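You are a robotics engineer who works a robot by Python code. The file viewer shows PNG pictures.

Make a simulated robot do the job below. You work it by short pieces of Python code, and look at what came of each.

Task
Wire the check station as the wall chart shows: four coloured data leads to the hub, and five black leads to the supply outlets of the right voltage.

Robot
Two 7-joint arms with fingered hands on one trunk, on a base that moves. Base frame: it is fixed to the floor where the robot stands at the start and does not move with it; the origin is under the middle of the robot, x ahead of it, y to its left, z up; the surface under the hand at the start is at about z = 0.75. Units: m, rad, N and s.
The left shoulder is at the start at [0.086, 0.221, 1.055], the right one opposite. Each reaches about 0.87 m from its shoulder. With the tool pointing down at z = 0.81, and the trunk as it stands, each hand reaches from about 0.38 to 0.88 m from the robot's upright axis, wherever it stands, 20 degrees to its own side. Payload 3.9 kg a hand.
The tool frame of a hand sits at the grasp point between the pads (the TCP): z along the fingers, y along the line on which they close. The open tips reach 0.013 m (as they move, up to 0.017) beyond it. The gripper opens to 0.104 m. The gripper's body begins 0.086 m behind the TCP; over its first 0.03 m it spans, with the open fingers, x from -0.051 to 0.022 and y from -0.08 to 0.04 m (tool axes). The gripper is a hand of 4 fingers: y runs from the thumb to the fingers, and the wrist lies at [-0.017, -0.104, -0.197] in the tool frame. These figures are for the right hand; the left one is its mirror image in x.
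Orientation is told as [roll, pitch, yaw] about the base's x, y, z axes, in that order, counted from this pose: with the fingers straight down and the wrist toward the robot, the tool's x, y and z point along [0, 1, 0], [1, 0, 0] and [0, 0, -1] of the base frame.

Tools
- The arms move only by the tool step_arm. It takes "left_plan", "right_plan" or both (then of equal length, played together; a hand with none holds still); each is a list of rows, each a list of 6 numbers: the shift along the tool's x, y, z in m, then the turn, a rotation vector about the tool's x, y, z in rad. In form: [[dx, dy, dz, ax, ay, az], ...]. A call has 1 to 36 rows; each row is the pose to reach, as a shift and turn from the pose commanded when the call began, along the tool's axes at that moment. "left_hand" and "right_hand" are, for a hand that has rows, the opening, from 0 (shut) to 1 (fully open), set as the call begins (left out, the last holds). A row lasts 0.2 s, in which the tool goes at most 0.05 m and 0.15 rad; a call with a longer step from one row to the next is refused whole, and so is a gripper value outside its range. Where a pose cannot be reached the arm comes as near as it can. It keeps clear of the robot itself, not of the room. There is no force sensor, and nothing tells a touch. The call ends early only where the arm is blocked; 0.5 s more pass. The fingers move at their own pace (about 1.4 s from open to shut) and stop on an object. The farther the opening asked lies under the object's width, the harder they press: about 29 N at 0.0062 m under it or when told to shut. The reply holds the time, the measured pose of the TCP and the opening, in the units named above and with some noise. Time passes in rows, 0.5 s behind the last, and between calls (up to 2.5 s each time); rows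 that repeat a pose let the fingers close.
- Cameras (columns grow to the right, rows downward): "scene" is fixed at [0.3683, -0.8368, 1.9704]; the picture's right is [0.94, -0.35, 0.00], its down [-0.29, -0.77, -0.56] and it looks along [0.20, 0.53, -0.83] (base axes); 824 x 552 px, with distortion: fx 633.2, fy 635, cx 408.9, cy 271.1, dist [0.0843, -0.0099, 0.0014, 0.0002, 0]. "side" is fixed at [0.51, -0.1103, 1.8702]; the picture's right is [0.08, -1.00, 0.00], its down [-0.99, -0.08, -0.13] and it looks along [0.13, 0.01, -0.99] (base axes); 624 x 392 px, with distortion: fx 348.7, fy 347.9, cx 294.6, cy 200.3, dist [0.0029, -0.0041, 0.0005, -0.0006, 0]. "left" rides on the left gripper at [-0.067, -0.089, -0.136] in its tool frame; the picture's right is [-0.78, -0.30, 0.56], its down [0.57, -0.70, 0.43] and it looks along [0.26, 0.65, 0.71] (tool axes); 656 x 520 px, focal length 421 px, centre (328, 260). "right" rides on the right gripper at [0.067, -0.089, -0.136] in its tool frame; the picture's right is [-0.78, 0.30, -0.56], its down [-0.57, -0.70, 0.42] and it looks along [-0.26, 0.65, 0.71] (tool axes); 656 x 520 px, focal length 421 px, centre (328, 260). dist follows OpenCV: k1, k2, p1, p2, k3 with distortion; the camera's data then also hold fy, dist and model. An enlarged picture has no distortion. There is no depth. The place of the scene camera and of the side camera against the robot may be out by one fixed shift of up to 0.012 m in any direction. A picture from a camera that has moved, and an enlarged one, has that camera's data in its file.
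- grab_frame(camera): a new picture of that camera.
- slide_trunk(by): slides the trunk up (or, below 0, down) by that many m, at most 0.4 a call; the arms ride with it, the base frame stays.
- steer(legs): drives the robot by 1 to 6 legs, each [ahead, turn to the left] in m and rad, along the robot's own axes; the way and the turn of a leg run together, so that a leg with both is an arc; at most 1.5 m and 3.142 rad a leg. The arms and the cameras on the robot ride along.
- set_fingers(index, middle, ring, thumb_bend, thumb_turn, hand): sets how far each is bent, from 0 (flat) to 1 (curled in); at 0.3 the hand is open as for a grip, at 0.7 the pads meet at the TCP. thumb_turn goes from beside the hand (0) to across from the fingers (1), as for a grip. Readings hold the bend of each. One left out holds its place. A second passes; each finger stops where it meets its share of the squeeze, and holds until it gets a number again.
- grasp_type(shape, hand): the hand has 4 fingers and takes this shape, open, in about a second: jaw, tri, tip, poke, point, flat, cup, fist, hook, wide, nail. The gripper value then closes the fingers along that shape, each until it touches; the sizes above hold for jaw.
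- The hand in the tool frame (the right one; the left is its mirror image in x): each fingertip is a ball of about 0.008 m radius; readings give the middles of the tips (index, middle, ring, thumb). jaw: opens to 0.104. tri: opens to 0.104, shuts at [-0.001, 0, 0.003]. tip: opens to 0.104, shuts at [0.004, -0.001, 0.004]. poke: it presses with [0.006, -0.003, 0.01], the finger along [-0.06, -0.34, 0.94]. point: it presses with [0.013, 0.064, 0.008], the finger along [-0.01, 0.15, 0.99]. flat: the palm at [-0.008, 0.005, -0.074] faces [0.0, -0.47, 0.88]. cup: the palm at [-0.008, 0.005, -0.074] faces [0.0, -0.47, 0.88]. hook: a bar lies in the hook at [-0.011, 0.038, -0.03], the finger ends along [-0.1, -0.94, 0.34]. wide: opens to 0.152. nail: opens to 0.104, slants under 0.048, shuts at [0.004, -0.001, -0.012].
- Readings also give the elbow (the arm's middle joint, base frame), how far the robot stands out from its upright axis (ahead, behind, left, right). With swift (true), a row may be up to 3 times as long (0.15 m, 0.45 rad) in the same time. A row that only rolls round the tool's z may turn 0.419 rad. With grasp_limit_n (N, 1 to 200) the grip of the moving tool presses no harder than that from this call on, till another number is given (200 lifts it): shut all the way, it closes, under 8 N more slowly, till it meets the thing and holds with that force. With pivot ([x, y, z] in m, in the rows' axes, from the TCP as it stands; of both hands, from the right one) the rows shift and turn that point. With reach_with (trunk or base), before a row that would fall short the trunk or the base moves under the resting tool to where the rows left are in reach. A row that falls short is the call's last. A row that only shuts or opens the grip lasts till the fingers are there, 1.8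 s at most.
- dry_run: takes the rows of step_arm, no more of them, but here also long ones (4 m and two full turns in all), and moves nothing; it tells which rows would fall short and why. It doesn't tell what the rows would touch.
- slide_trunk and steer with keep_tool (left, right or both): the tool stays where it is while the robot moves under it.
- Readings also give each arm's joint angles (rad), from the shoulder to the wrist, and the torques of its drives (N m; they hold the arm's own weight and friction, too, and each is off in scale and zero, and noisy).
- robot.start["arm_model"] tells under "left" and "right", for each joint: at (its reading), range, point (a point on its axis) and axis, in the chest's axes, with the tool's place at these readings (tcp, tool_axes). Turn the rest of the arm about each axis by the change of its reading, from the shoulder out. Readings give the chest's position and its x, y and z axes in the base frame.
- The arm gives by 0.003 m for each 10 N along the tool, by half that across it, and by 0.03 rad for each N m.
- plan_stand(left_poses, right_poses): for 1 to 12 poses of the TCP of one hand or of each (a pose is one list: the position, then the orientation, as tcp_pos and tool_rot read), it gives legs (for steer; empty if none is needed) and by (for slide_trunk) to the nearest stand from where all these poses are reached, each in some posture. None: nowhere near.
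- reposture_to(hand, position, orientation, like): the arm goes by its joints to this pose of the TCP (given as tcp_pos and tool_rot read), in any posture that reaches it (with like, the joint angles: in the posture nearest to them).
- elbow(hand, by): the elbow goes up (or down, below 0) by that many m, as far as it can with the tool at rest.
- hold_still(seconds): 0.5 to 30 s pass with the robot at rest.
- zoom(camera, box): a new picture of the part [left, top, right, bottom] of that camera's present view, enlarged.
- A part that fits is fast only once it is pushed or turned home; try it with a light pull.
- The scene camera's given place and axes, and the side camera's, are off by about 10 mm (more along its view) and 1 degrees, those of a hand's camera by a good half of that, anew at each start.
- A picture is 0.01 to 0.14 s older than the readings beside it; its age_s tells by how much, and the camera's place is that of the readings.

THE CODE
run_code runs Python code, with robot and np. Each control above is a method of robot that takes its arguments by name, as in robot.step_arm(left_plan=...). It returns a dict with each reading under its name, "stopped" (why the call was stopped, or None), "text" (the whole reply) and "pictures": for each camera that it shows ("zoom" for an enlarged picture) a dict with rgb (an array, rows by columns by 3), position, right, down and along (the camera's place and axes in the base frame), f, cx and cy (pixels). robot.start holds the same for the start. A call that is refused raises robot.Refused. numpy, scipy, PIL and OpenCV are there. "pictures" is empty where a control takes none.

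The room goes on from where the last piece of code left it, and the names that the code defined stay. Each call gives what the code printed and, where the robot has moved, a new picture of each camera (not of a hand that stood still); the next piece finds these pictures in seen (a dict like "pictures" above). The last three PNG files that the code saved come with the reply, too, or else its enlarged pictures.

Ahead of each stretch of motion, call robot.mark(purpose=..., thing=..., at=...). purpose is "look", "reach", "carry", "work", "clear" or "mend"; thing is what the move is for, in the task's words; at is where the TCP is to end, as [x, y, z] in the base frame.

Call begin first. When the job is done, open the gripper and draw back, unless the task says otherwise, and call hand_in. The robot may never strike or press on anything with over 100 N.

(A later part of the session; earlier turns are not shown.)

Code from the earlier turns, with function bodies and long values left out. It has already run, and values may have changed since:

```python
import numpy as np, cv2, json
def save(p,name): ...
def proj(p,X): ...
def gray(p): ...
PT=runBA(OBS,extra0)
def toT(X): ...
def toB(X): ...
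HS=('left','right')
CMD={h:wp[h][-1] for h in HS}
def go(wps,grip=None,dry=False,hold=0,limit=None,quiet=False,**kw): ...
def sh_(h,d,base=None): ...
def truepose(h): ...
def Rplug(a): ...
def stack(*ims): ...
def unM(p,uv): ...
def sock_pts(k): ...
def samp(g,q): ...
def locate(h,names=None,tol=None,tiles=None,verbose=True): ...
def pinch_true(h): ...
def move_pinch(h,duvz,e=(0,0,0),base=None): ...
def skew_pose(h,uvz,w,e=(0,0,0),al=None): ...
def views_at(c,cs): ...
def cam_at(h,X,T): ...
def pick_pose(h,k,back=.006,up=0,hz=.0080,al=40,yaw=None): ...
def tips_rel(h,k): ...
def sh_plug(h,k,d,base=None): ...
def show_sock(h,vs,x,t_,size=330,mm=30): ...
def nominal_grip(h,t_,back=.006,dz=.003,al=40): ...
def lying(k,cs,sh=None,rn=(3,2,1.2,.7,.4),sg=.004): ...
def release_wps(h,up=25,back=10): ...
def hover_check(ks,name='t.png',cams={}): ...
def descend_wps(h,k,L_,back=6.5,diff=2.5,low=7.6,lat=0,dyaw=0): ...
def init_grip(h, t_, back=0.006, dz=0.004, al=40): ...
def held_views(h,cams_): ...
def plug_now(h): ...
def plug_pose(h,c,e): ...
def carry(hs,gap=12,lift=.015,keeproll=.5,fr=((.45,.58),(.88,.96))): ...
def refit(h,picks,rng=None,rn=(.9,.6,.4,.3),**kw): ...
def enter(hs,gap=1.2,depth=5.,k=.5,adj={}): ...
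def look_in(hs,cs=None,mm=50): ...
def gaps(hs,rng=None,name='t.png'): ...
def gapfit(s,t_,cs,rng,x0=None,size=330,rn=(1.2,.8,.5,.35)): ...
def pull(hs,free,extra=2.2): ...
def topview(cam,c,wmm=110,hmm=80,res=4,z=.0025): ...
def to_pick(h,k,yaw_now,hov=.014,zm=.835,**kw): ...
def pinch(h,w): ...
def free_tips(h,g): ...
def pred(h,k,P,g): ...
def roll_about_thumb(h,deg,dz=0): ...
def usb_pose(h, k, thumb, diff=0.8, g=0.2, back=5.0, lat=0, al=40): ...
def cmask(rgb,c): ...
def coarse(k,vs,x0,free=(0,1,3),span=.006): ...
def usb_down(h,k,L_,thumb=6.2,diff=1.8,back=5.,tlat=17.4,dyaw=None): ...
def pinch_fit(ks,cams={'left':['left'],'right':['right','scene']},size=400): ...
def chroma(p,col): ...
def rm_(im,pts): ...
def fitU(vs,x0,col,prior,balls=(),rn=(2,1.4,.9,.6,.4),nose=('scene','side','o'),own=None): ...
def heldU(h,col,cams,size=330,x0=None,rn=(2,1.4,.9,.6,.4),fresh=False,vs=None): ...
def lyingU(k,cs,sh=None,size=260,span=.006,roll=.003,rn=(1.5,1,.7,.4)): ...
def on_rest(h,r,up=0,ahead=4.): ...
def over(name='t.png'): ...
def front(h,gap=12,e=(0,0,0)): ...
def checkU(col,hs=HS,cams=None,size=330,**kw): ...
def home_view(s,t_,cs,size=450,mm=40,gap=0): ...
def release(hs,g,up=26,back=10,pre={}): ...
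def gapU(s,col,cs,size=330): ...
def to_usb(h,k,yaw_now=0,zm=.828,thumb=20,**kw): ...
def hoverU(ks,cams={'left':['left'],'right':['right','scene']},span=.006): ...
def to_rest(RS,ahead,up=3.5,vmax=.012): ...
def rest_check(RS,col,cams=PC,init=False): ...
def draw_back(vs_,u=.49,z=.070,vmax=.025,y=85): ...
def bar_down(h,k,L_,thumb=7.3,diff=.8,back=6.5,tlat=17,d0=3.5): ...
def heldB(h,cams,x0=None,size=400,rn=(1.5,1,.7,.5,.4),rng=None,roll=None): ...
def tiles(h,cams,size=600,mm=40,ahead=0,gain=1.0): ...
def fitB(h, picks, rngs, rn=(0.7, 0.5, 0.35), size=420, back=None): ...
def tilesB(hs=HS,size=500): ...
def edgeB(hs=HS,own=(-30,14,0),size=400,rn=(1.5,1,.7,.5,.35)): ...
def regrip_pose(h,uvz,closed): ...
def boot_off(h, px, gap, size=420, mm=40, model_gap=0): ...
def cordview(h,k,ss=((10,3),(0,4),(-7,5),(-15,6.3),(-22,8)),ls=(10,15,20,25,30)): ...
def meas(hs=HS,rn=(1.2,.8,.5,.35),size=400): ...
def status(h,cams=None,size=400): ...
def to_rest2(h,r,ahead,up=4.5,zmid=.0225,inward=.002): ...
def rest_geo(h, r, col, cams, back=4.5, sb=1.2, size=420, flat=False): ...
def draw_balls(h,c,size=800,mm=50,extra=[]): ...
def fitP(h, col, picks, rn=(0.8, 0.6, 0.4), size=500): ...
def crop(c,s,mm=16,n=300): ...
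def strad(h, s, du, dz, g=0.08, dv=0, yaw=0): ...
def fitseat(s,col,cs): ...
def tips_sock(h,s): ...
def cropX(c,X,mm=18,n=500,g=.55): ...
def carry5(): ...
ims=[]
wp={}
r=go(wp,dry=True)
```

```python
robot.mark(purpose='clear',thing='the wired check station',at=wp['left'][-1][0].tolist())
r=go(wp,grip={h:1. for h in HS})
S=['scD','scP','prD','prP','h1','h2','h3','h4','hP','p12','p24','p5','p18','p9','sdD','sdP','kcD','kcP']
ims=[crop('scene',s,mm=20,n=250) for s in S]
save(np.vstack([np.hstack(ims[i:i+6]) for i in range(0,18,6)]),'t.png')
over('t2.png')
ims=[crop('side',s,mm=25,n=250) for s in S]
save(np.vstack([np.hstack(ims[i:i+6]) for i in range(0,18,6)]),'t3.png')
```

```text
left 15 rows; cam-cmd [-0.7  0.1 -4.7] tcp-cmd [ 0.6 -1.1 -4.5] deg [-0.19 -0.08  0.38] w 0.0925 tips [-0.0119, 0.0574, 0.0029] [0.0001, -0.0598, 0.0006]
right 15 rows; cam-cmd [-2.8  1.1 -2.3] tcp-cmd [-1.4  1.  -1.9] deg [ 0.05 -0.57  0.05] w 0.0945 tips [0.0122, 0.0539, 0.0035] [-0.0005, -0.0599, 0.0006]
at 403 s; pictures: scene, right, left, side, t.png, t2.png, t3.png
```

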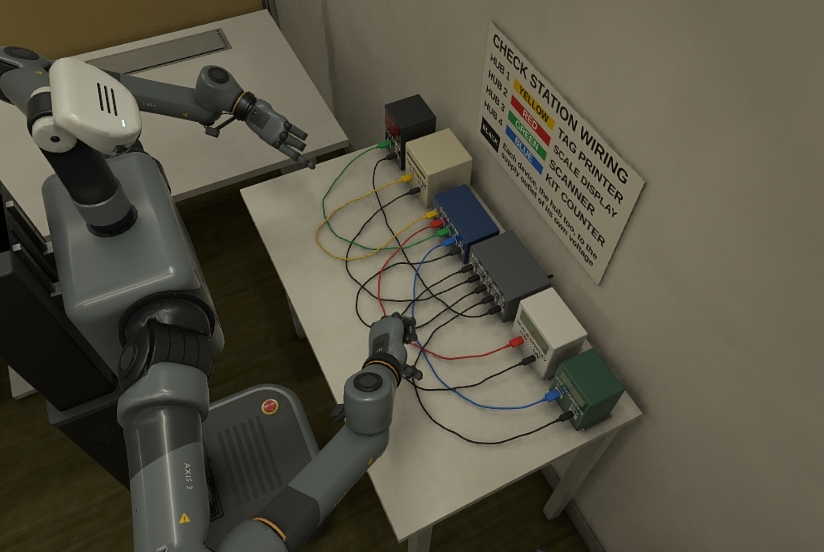

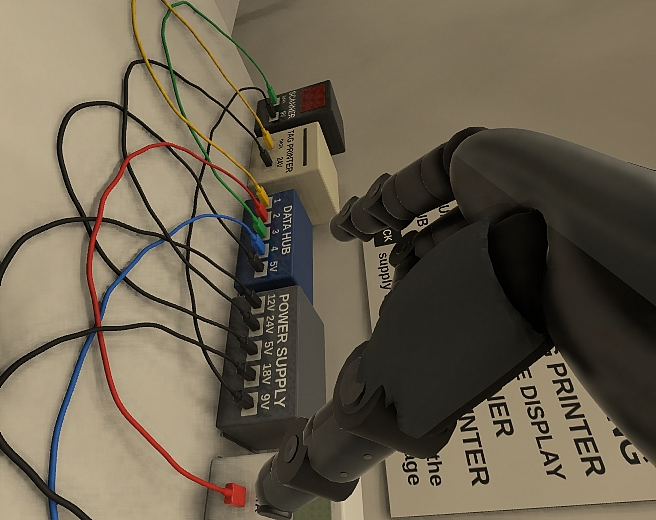

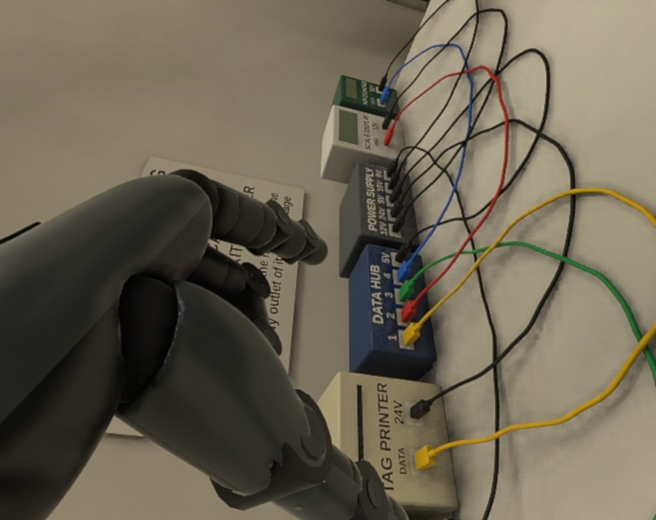

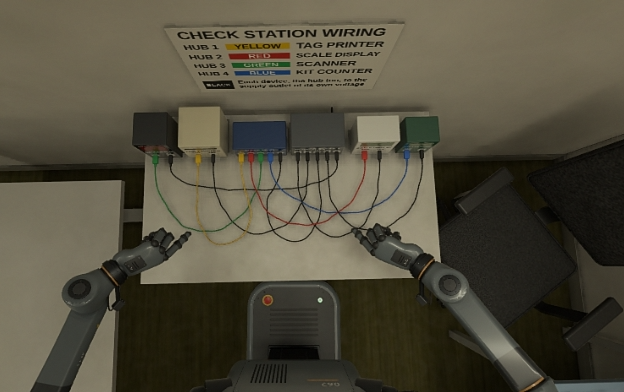

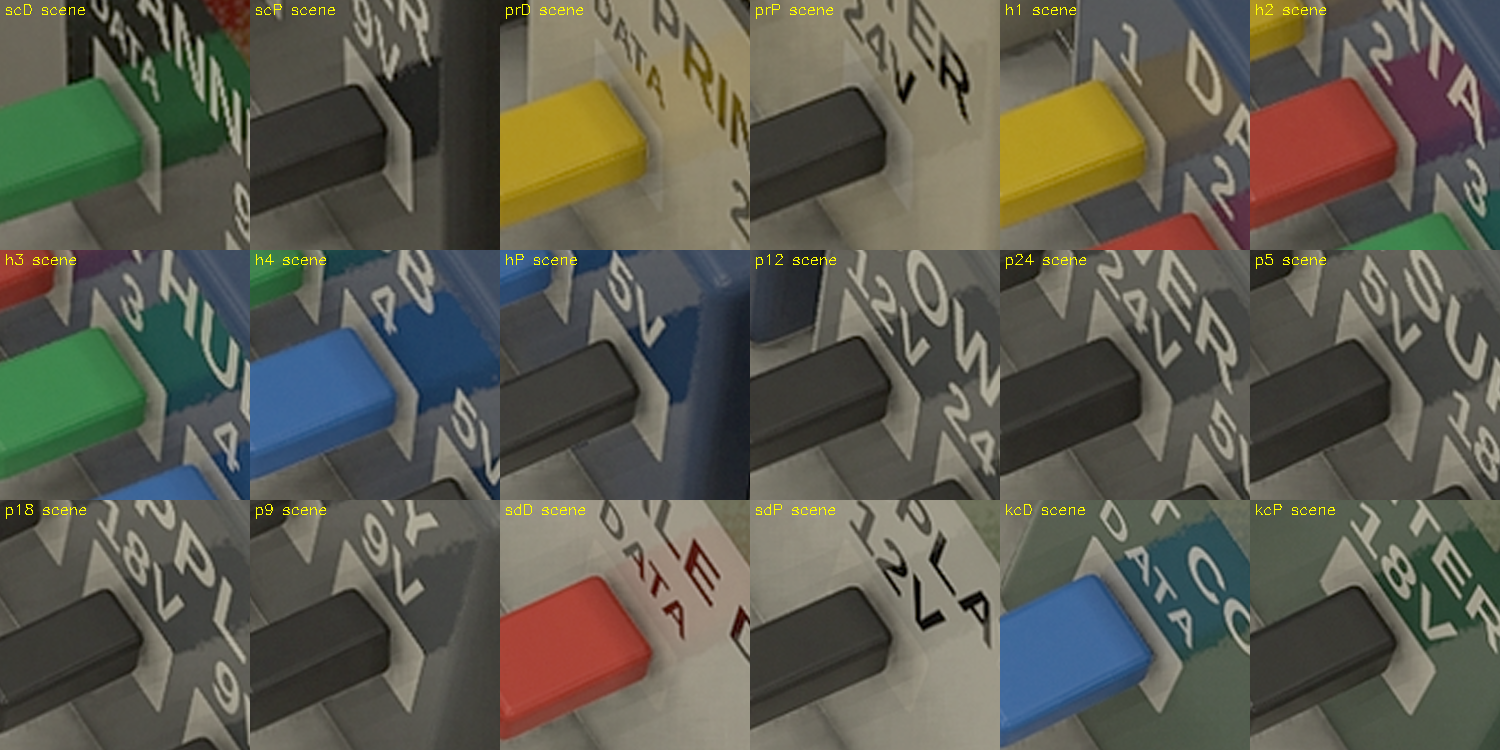

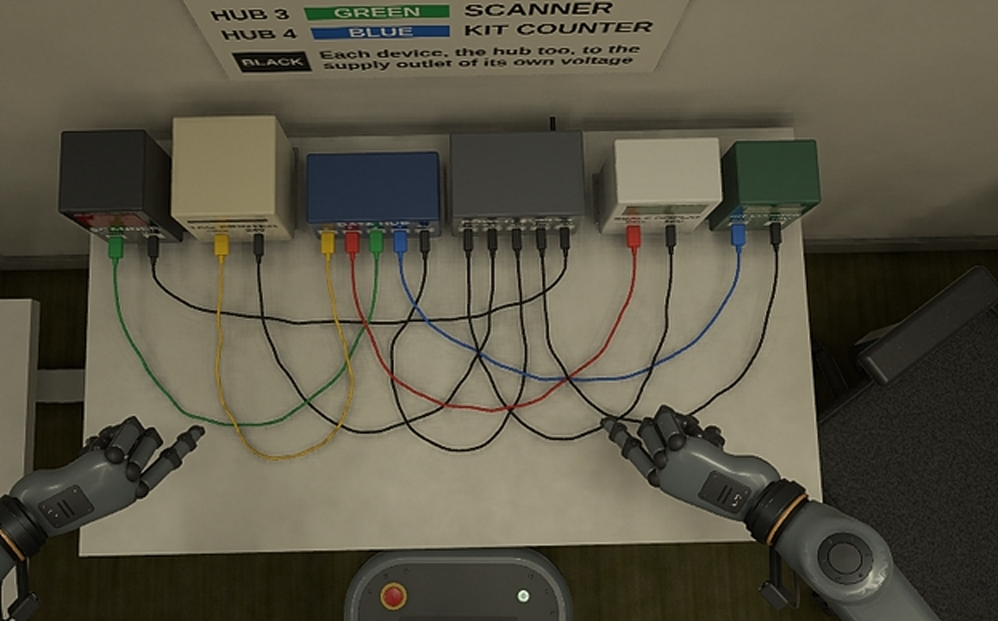

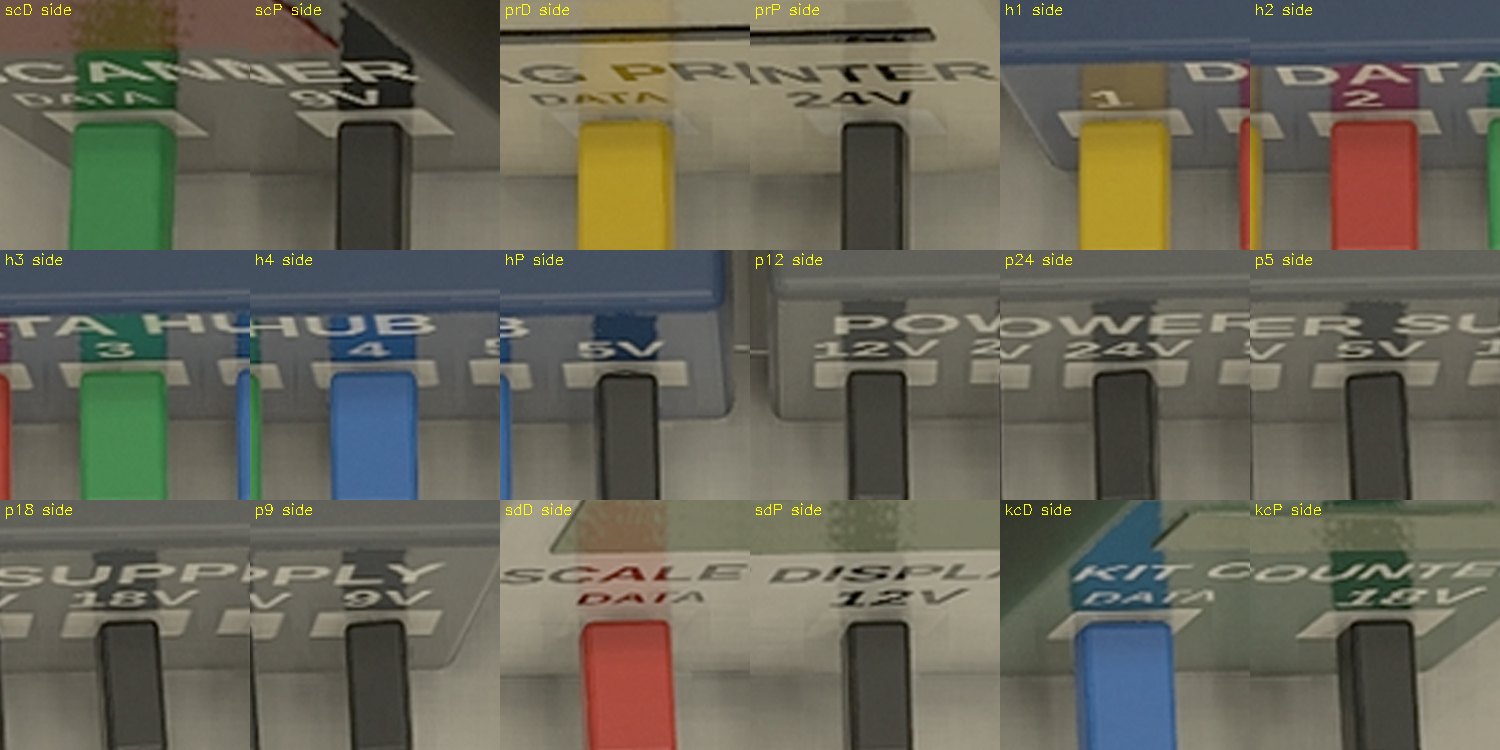

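```python
for h in HS: locate(h)
ims=[]
for s in ['hP','p12','p24','p5']:
    cs=['scene','side','left','right']
    x,im=gapfit(s,'B',cs,{'scene':(-30,13,30),'side':(-30,13,30)},size=300,rn=(1.5,1,.6,.4)); ims.append(im)
save(stack(*ims),'t.png')
for s in ['scP','prP','p18','p9','sdP','kcP']:
    x,im=gapfit(s,'B',['scene','side'],{'scene':(-30,13,30),'side':(-30,13,30)},size=300,rn=(1.5,1,.6,.4))
for s,c in [('scD','g'),('prD','y'),('h1','y'),('h2','r'),('h3','g'),('h4','b'),('sdD','r'),('kcD','b')]: fitseat(s,c,['scene','side'])
save(np.hstack([crop(c,'hP',mm=12,n=380) for c in ['side','scene','left','right']]),'t2.png')
```

```text
left located h1:36/0.13 h2:28/0.03 h3:26/0.03 h4:28/0.03 hP:29/0.04 p12:37/0.07 p24:27/0.05 p5:26/0.05 p18:27/0.05 p9:26/0.07 shift [-0.02  0.26  0.53] mrad [ 1.3 -0.5 -0.1]
right located h1:25/0.03 h2:25/0.04 h3:24/0.05 h4:27/0.03 hP:38/0.04 p12:35/0.03 p24:38/0.04 p5:39/0.05 p18:39/0.04 p9:40/0.05 shift [ 1.3   1.25 -0.1 ] mrad [ 0.  -0.3 -0.6]
Traceback (most recent call last):
  File "code108", line 4, in gapfit
    x,im=fit_free(t_,vs,np.hstack([PT[s]+toB([-.0143,0,0]),0,0,0]) if x0 is None else x0,rng,rn=rn,extra=inhole(s,t_),size=size,mm=55,sg=(.002,.002,.002,.08,.08,.2))
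         ~~~~~~~~^^^^^^^^^^^^^^^^^^^^^^^^^^^^^^^^^^^^^^^^^^^^^^^^^^^^^^^^^^^^^^^^^^^^^^^^^^^^^^^^^^^^^^^^^^^^^^^^^^^^^^^^^^^^^^^^^^^^^^^^^^^^^^^^^^^^^^^^^^^^^^^^^^^^
  File "code58", line 12, in fit_free
    x,e=fit(vs,lambda x,vi:(Rplug(x[3:]),x[:3],D),x0,rngs_mm=rn,prior=pr,wpart=(1,.8,1),maskfn=mask)
        ~~~^^^^^^^^^^^^^^^^^^^^^^^^^^^^^^^^^^^^^^^^^^^^^^^^^^^^^^^^^^^^^^^^^^^^^^^^^^^^^^^^^^^^^^^^^
  File "code9", line 62, in fit
    if maskfn is not None: w=w*maskfn(vi,q,A)
                               ~~~~~~^^^^^^^^
  File "code58", line 8, in mask
    p=vs[vi]; lo,hi,th=rng[p['_cam']]; Px=(Pm[A['a'],0]*(1-A['s'])+Pm[A['b'],0]*A['s'])*1000; m=(Px>=lo)&(Px<=hi)
                       ~~~^^^^^^^^^^^
KeyError: 'left'
at 411 s; pictures: 8394_zoom.png, 8397_zoom.png, 8400_zoom.png
```

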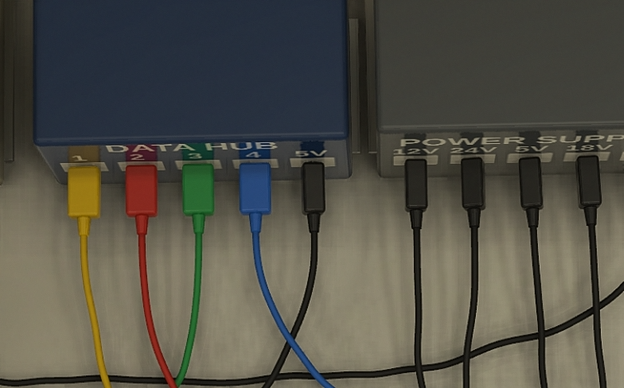

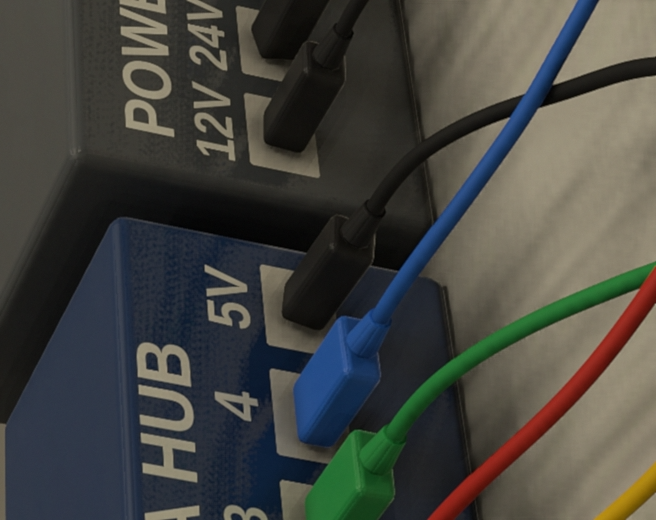

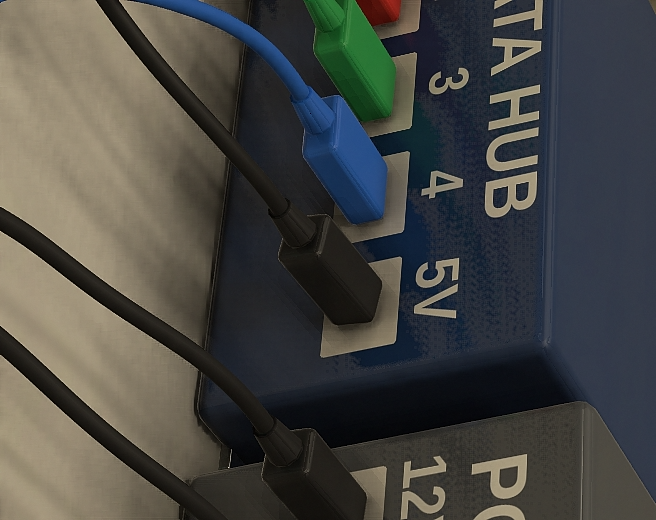

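```python
ims=[]
for s in ['hP','p12','p24','p5']:
    cs=['scene','side','left','right']
    x,im=gapfit(s,'B',cs,{'scene':(-30,13,30),'side':(-30,13,30),'left':(0,13,45),'right':(0,13,45)},size=300,rn=(1.5,1,.6,.4)); ims.append(im)
save(stack(*ims),'t.png')
for s in ['hP','p12','scP','prP','p18','p9','sdP','kcP']:
    x,im=gapfit(s,'B',['scene','side'],{'scene':(-30,13,30),'side':(-30,13,30)},size=300,rn=(1.5,1,.6,.4))
for s,c in [('scD','g'),('prD','y'),('h1','y'),('h2','r'),('h3','g'),('h4','b'),('sdD','r'),('kcD','b')]: fitseat(s,c,['scene','side'])
save(np.hstack([crop(c,'hP',mm=12,n=380) for c in ['side','scene','left','right']]),'t2.png')
```

```text
hP gap mm 0.44 angles [ 0.4 -2.5 10.7]
p12 gap mm 0.08 angles [0.  0.9 6.1]
p24 gap mm -0.65 angles [-0.  -0.5  3. ]
p5 gap mm -0.07 angles [ 1.5 -1.1 -1.4]
hP gap mm 0.05 angles [-0.1 -2.1 -2.2]
p12 gap mm -0.03 angles [-0.4 -0.1  5.7]
scP gap mm 0.31 angles [0.8 1.  4.1]
prP gap mm 0.32 angles [ 0.2 -1.8  6.1]
p18 gap mm 0.03 angles [ 1.9 -0.5  3.9]
p9 gap mm -0.12 angles [ 1.2 -0.  -3.9]
sdP gap mm 0.15 angles [-1.6 -0.5 -2.5]
kcP gap mm -0.13 angles [-1.  -0.1 -2.3]
scD gap mm 0.27 angles [ 0.7  1.8 -1.8] boot [-34.4  -0.4   1.2]
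prD gap mm -0.09 angles [ 1.   0.8 -1.6] boot [-34.   -0.5   0.3]
h1 gap mm -0.04 angles [-0.2 -0.5 -3.1] boot [-34.1   0.5  -0.5]
h2 gap mm -0.14 angles [0.3 0.8 4. ] boot [-34.    0.1   0.4]
h3 gap mm 0.09 angles [0.5 0.9 1.3] boot [-34.2   0.2   0.6]
h4 gap mm 0.03 angles [-0.   0.5  0.2] boot [-34.1   0.6   0.2]
sdD gap mm -0.19 angles [ -0.1   0.2 -11.2] boot [-33.9   0.1   0.3]
kcD gap mm 0.05 angles [ -1.   -1.9 -10.4] boot [-34.1   0.9  -1.2]
at 441 s; pictures: t.png, t2.png
```

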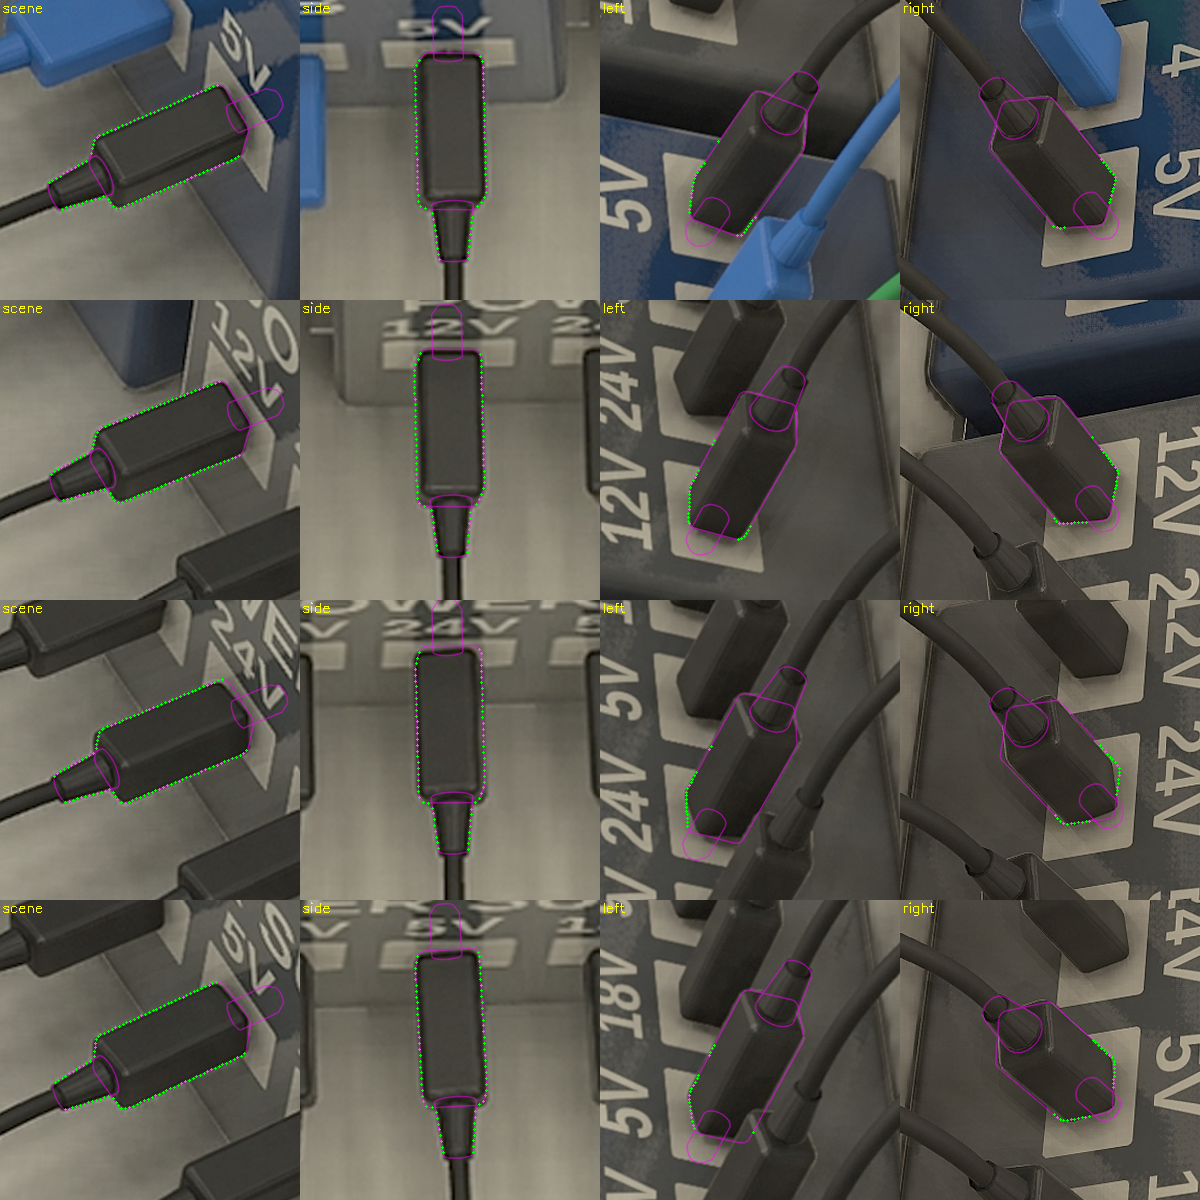

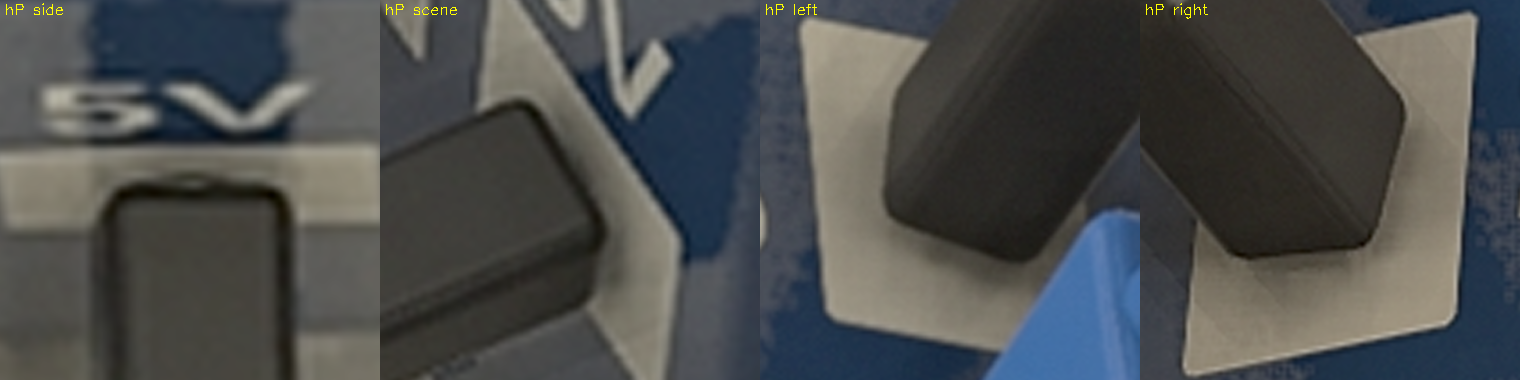

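```python
def strip(s,n=3):
    acc=0
    for _ in range(n):
        p=views_at(PT[s],['side'])[0]
        us=np.arange(-34,8,.05); vs_=np.arange(-4,4.01,.25)
        U,V=np.meshgrid(us,vs_); W=PT[s]+toB(np.stack([U,V,0*U+4.8],-1).reshape(-1,3)/1000)
        q=proj(p,W).astype(np.float32).reshape(len(vs_),len(us),2)
        acc=acc+cv2.remap(gray(p['rgb']).astype(np.float32),q[...,0],q[...,1],cv2.INTER_CUBIC)
    return us,vs_,acc/n
for s in ['prP','hP','p12','p24','p5','p18','p9']:
    us,vs_,I=strip(s,1); sel=np.abs(vs_)>2.9; g=np.gradient(cv2.GaussianBlur(I[sel].mean(0)[None],(0,0),3)[0])
    m=(us>-3)&(us<1.); f=us[m][g[m].argmax()]; m2=(us>1.2)&(us<5); pl=us[m2][g[m2].argmin()]
    print(s,'front edge %.2f plate top %.2f diff %.2f'%(f,pl,pl-f))
save(np.hstack([crop('side',s,mm=12,n=300) for s in ['hP','p12','p24','p5','p18']]),'t.png')
```

```text
prP front edge -0.60 plate top 3.15 diff 3.75
hP front edge -0.80 plate top 1.50 diff 2.30
p12 front edge -0.15 plate top 1.50 diff 1.65
p24 front edge -0.10 plate top 3.80 diff 3.90
p5 front edge -0.70 plate top 1.50 diff 2.20
p18 front edge -0.25 plate top 1.55 diff 1.80
p9 front edge -0.35 plate top 1.65 diff 2.00
at 447 s; pictures: t.png
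```

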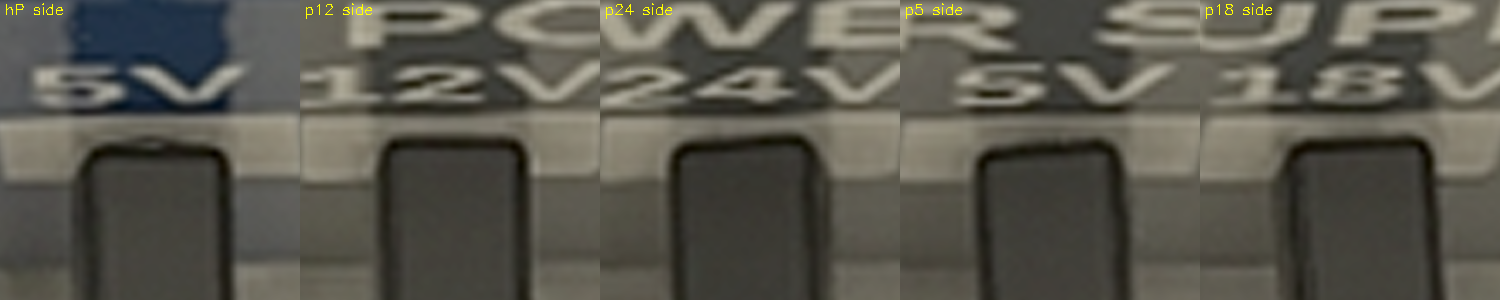

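Request:
hand_in()

```text
Handed in.
```

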